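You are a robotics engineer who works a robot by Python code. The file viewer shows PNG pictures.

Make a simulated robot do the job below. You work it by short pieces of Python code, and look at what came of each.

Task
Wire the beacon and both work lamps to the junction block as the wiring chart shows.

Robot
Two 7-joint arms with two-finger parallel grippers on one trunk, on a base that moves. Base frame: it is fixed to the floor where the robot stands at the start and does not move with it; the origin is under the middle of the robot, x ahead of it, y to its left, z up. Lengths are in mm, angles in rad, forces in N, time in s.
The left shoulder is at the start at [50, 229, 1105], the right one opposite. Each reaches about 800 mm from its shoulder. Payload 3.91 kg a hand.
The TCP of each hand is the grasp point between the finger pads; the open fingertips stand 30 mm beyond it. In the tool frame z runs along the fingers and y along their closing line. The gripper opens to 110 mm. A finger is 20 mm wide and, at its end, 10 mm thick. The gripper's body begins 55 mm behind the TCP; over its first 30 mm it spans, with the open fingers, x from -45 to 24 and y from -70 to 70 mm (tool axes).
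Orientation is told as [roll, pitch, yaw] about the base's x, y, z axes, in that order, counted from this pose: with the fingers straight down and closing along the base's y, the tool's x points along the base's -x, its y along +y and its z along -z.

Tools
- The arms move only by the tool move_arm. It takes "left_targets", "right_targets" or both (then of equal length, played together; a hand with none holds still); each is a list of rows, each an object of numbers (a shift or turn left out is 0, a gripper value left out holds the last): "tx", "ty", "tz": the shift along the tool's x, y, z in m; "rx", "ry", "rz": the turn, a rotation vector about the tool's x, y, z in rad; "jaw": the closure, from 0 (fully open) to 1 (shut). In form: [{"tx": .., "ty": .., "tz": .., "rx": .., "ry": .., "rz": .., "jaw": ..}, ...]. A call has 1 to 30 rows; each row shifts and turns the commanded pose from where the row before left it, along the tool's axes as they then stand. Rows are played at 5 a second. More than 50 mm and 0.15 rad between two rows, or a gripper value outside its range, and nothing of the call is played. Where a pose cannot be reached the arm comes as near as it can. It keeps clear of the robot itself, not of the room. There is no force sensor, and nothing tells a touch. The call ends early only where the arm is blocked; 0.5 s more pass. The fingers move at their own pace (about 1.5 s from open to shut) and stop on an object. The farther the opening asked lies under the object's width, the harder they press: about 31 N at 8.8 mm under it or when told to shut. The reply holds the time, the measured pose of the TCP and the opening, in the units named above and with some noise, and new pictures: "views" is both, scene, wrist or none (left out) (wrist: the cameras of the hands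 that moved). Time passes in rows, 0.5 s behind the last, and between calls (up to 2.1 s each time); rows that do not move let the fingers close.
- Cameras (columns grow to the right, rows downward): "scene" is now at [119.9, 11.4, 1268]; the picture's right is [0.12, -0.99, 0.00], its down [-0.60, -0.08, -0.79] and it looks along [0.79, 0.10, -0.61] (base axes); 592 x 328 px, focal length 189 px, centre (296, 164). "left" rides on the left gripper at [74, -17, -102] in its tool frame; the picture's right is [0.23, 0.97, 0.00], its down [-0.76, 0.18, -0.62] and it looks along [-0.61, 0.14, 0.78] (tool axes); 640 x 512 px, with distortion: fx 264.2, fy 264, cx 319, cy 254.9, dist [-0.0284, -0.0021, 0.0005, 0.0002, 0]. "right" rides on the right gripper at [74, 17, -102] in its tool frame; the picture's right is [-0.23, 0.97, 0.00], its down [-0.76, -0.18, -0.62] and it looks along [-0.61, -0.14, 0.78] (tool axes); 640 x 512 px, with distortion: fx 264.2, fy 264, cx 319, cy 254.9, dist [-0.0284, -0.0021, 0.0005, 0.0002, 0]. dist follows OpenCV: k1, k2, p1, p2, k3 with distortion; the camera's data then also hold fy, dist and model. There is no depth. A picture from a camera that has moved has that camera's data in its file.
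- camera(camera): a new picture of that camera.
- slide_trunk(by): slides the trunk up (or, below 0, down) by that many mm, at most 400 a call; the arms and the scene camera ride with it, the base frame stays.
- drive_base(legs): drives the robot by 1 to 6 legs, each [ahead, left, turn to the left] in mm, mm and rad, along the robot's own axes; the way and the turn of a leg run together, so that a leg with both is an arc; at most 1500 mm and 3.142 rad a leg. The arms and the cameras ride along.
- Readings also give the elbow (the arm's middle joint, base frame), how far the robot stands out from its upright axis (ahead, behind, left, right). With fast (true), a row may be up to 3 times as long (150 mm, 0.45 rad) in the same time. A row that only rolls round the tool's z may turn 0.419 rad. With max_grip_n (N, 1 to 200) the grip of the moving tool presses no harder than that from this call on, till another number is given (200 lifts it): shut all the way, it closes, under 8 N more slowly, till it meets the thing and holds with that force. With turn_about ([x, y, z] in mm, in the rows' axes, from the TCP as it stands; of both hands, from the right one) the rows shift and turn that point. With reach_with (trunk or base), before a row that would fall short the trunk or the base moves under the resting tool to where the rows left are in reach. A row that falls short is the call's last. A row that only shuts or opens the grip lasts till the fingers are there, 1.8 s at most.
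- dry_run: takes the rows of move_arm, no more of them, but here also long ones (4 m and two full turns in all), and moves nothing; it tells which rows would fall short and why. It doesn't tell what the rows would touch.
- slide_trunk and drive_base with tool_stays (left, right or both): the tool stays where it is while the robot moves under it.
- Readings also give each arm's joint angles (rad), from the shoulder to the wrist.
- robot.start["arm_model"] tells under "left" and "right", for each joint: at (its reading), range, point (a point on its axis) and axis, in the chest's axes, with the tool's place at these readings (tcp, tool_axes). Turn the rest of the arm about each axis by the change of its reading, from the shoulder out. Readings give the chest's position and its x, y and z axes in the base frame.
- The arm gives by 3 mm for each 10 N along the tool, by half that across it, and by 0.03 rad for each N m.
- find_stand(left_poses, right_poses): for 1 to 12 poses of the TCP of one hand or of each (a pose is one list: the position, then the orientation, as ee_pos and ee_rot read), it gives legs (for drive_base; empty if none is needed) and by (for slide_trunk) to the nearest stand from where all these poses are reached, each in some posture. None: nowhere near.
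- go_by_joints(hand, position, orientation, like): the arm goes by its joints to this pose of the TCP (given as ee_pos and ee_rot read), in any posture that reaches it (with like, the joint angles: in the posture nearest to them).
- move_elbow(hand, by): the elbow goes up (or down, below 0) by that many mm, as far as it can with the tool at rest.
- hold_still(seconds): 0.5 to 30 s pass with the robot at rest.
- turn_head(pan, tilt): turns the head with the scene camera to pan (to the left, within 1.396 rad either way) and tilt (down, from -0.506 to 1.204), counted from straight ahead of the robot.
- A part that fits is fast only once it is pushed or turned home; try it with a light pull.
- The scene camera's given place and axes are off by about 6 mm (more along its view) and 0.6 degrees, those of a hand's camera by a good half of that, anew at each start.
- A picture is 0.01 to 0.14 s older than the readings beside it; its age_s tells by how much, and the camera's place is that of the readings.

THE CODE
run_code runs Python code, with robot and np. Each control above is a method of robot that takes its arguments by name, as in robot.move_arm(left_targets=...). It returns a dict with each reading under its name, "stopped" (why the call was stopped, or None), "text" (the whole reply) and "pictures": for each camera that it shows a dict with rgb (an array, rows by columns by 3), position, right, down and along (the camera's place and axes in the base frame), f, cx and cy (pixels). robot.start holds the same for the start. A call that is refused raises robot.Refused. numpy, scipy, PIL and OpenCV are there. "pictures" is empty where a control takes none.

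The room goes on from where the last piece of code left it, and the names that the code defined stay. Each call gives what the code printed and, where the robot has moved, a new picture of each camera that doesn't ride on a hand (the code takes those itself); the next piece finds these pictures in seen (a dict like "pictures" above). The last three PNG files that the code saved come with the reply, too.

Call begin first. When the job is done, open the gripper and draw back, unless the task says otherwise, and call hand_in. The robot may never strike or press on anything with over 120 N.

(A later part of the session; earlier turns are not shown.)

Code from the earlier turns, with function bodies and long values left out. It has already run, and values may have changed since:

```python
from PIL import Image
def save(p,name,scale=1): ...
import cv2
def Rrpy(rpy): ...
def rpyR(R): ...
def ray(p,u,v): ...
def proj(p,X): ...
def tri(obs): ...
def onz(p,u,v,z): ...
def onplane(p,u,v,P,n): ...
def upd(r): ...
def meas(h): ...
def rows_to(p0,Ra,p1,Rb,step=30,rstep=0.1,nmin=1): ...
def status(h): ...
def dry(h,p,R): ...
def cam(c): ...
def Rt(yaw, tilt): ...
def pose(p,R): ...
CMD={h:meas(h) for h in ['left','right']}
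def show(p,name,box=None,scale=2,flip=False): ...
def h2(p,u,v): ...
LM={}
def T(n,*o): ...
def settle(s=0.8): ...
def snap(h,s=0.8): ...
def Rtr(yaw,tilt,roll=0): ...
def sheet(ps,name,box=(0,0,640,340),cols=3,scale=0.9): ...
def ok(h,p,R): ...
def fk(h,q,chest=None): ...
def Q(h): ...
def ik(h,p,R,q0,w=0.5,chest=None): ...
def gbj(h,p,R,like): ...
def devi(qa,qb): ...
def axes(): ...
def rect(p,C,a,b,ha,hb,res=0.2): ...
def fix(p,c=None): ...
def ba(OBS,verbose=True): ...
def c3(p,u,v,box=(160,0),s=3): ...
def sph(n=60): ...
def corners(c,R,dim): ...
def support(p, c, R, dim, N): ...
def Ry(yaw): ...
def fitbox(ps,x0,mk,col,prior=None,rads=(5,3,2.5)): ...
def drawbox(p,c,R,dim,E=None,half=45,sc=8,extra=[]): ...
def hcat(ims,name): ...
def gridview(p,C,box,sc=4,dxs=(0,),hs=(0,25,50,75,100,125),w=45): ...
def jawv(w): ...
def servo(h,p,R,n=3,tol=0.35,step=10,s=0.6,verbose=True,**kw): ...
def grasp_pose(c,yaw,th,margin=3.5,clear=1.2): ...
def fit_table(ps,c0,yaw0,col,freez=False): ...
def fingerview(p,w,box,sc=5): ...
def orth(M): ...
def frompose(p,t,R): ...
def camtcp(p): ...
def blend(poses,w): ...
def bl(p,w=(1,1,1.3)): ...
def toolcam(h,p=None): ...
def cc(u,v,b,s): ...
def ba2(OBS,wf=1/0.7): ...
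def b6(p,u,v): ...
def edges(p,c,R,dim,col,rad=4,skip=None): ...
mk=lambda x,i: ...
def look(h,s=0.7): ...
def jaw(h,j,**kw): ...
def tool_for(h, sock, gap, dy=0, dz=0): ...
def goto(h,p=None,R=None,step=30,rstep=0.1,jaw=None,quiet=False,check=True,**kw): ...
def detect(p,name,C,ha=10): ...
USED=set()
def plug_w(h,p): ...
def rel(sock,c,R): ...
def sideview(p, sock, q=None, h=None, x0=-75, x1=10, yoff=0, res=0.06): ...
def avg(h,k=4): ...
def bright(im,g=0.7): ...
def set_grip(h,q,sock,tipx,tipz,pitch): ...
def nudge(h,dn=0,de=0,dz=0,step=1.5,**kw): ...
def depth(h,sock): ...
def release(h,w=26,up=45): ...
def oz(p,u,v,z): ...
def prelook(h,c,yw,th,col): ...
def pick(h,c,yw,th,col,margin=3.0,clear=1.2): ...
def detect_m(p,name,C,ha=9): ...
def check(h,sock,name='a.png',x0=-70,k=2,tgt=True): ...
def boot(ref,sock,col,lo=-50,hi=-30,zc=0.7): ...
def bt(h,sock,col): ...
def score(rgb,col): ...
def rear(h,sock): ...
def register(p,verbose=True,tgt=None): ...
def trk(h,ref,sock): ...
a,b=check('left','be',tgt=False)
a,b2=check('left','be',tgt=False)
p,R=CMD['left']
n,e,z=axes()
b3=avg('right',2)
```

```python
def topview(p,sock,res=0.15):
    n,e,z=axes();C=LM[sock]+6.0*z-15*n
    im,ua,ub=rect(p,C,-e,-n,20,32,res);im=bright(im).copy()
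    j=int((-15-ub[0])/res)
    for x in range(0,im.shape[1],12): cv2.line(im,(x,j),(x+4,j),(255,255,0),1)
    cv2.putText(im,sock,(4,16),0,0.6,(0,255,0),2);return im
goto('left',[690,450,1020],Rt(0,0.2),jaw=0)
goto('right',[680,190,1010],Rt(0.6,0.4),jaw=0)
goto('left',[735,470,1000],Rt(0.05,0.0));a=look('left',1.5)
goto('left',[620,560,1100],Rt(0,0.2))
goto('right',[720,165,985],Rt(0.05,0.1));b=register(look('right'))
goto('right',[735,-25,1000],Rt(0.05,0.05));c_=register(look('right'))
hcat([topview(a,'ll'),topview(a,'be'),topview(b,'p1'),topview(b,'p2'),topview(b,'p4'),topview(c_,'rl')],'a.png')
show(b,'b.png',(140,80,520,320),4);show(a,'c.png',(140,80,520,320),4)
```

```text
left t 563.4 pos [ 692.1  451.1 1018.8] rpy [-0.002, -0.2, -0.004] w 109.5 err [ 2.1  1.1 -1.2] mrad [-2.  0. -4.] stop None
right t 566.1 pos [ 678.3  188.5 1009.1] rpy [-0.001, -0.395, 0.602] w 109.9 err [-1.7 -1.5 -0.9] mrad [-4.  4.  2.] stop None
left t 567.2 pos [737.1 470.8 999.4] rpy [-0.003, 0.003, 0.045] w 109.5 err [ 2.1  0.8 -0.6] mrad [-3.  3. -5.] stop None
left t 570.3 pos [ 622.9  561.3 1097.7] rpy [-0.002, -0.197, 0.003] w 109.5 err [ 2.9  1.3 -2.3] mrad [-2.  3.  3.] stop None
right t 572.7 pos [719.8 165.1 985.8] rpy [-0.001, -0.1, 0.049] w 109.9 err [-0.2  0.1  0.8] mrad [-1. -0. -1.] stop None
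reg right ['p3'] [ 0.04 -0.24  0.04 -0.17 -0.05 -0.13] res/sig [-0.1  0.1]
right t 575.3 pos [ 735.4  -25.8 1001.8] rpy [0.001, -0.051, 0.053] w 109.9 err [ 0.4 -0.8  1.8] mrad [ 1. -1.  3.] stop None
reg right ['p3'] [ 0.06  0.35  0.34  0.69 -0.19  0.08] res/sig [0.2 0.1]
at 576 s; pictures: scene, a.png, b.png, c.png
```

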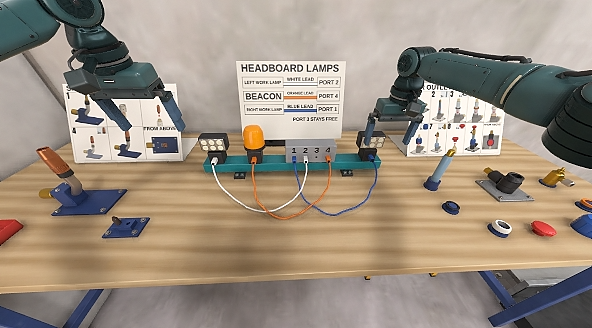

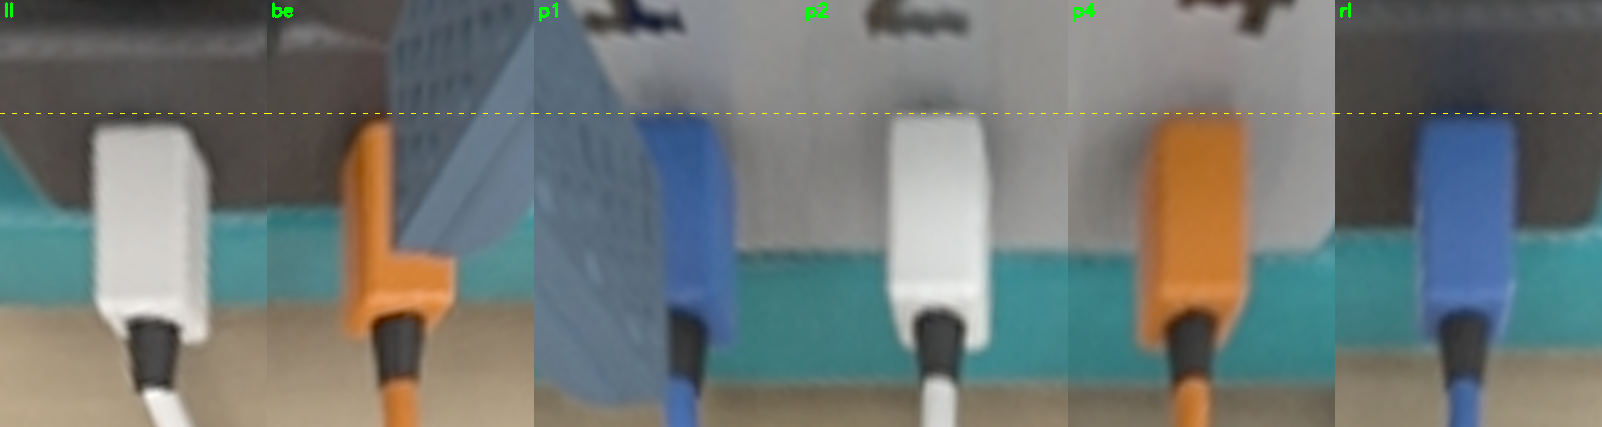

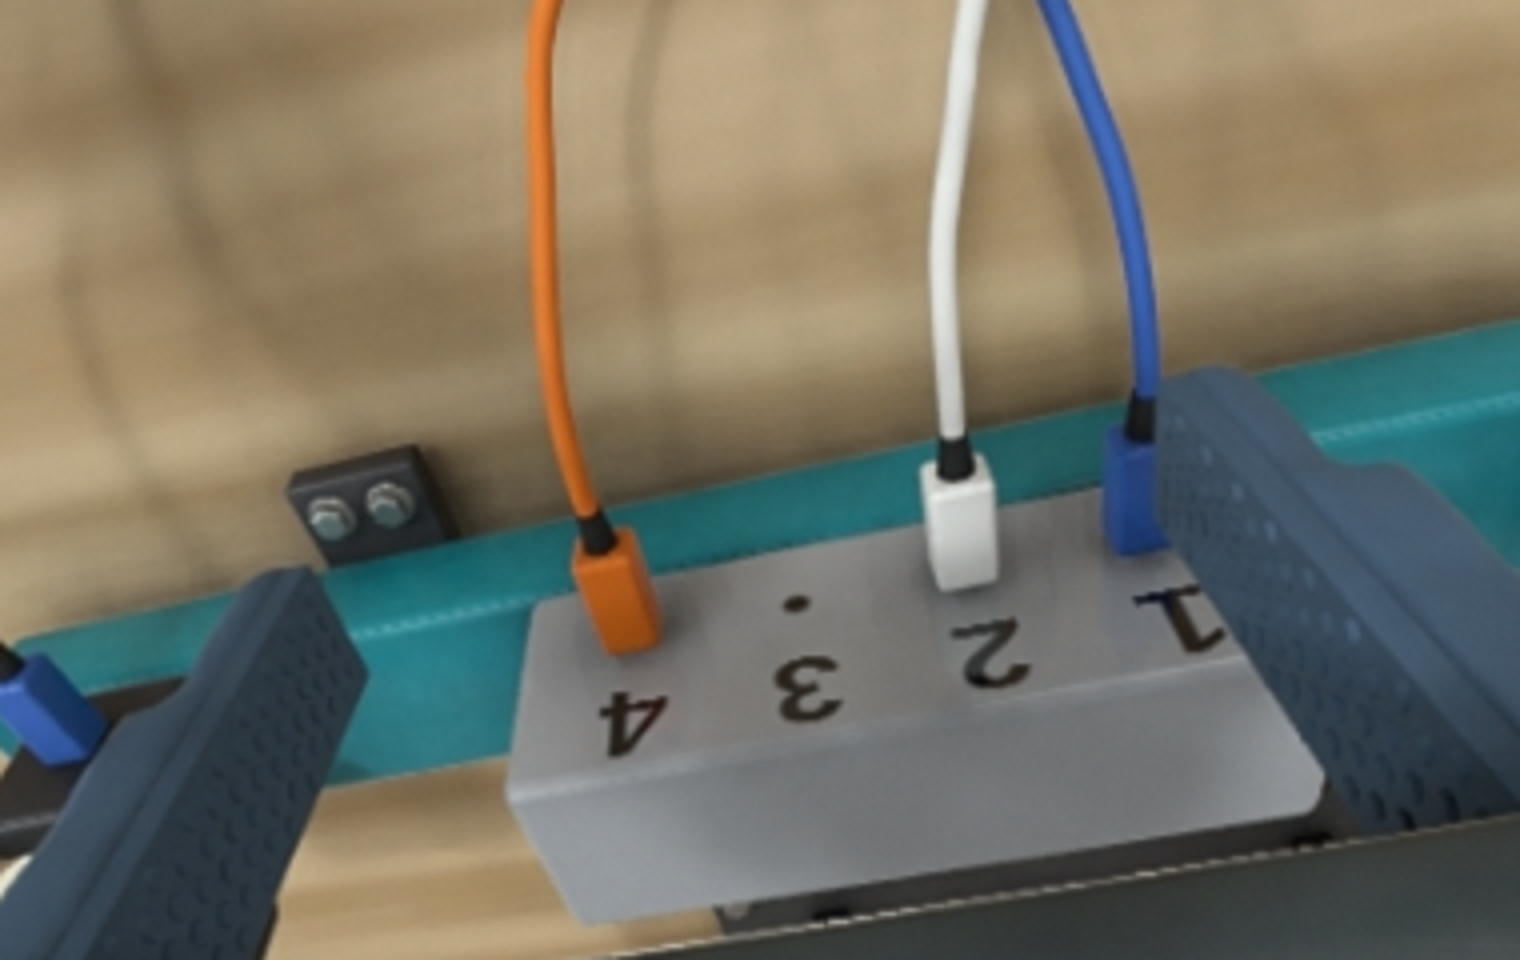

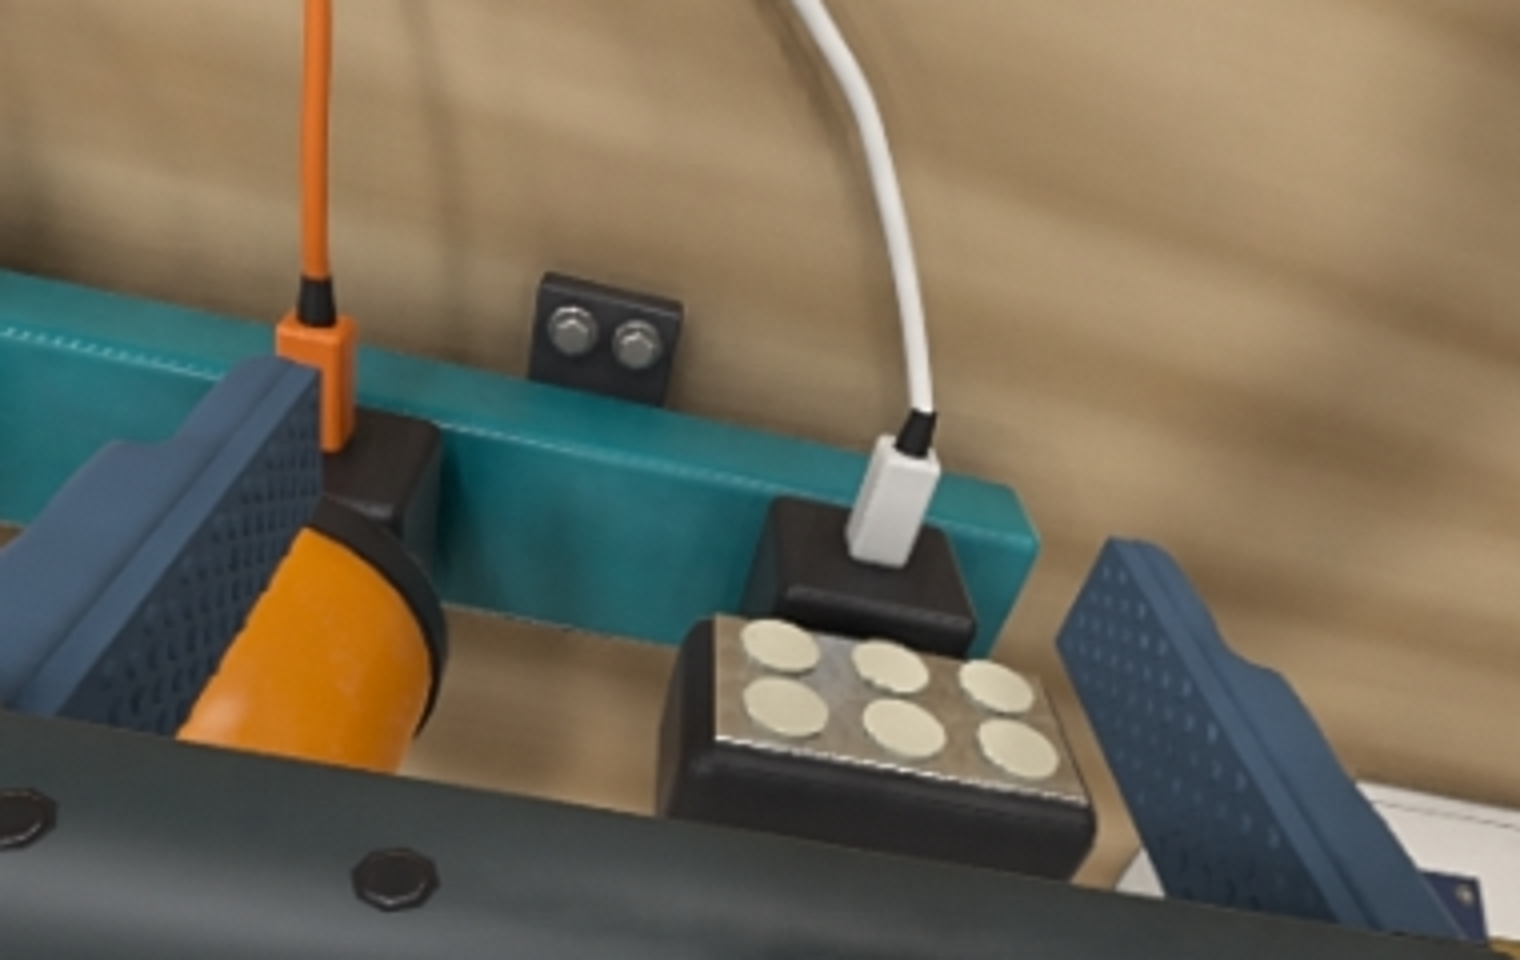

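```python
goto('right',[660,-30,1060],Rt(0,0.1))
goto('right',[520,-60,1150],Rt(0,0.1))
goto('left',[520,580,1150],Rt(0,0.1))
settle(3);status('left');status('right')
s=cam('scene');save(s,'a.png',3)
```

```text
right t 577.2 pos [ 659.8  -29.3 1062.3] rpy [-0.003, -0.099, 0.004] w 109.9 err [-0.2  0.7  2.3] mrad [-3.  1.  4.] stop None
right t 578.8 pos [ 520.4  -59.7 1153.4] rpy [-0.003, -0.104, -0.003] w 109.9 err [0.4 0.3 3.4] mrad [-3. -4. -3.] stop None
left t 580.1 pos [ 522.8  581.5 1147.9] rpy [-0.002, -0.1, 0.005] w 109.5 err [ 2.8  1.5 -2.1] mrad [-2. -0.  5.] stop None
left t 583.1 pos [ 523.1  581.3 1147.9] rpy [-0.002, -0.099, 0.004] w 109.5 err [ 3.1  1.3 -2.1] mrad [-2.  1.  4.] stop None
right t 583.1 pos [ 520.5  -59.4 1153.1] rpy [-0.003, -0.1, -0.005] w 109.9 err [0.5 0.6 3.1] mrad [-3.  0. -5.] stop None
at 583 s; pictures: scene, a.png
```

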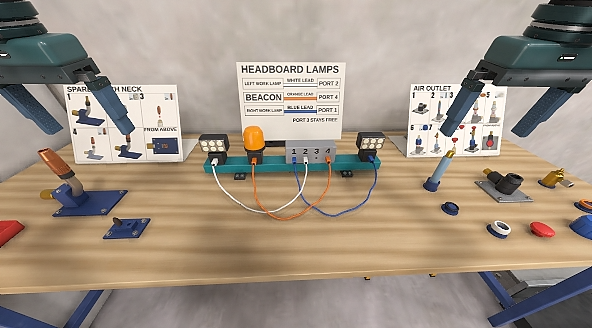

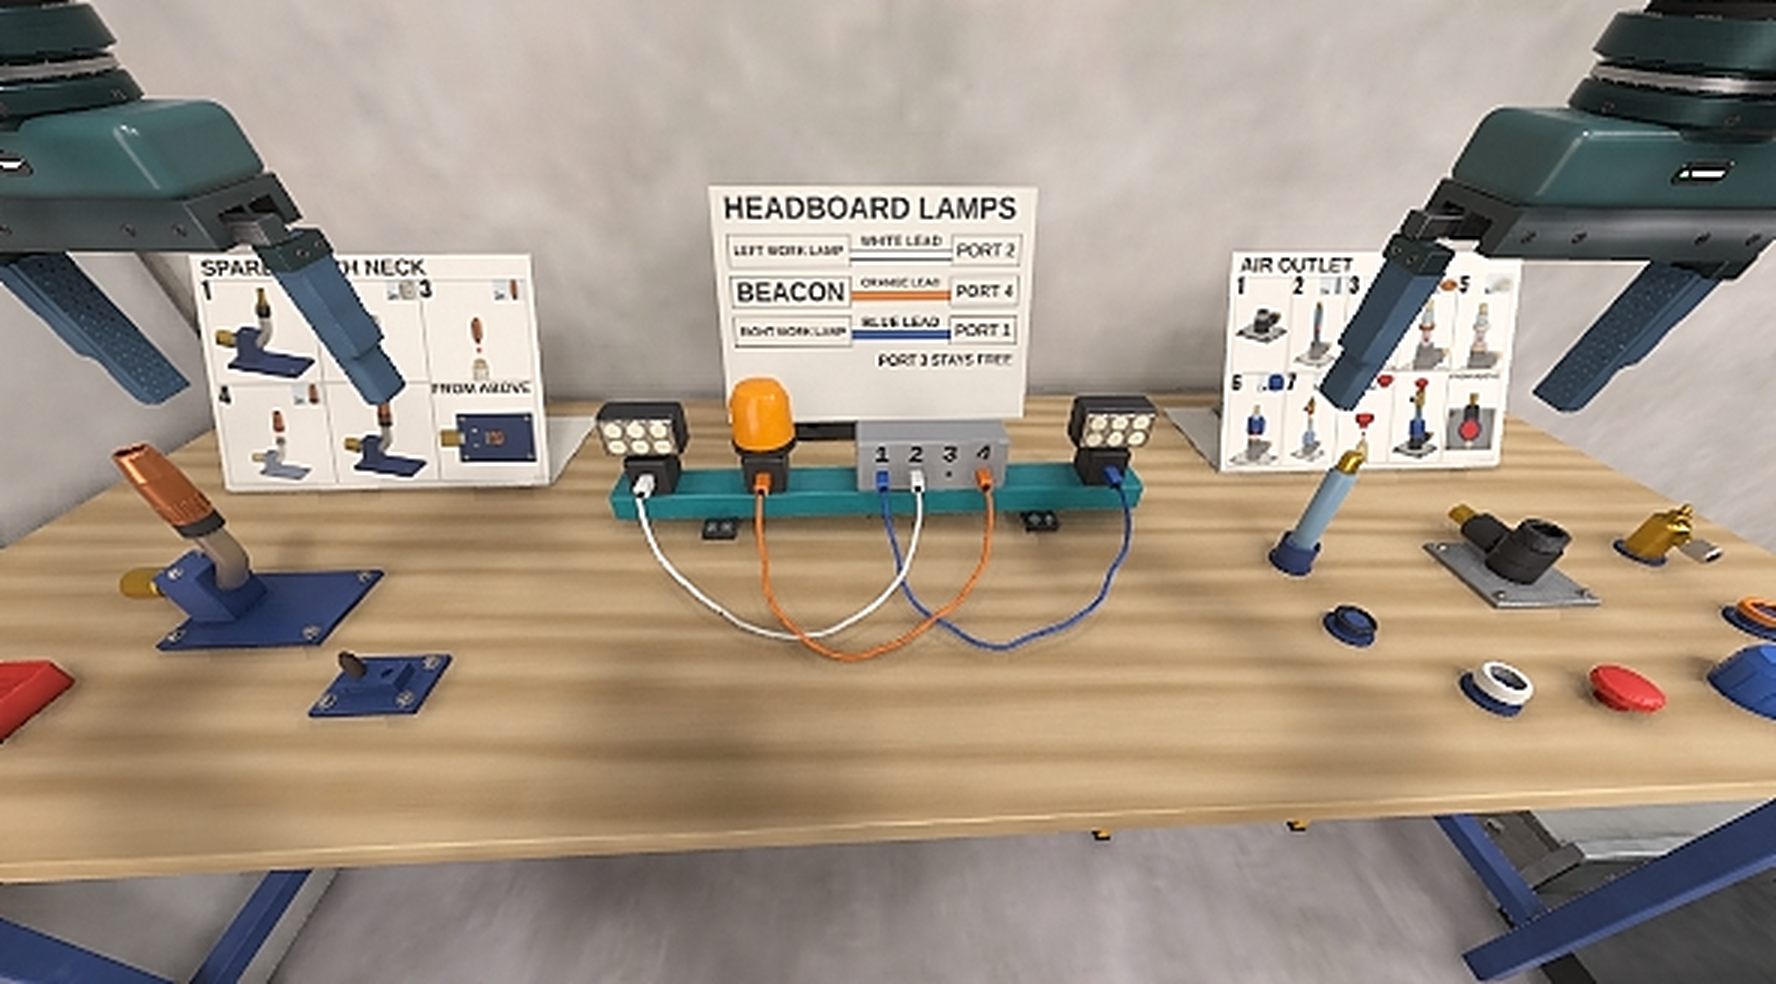

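Request:
hand_in()

```text
Handed in.
```

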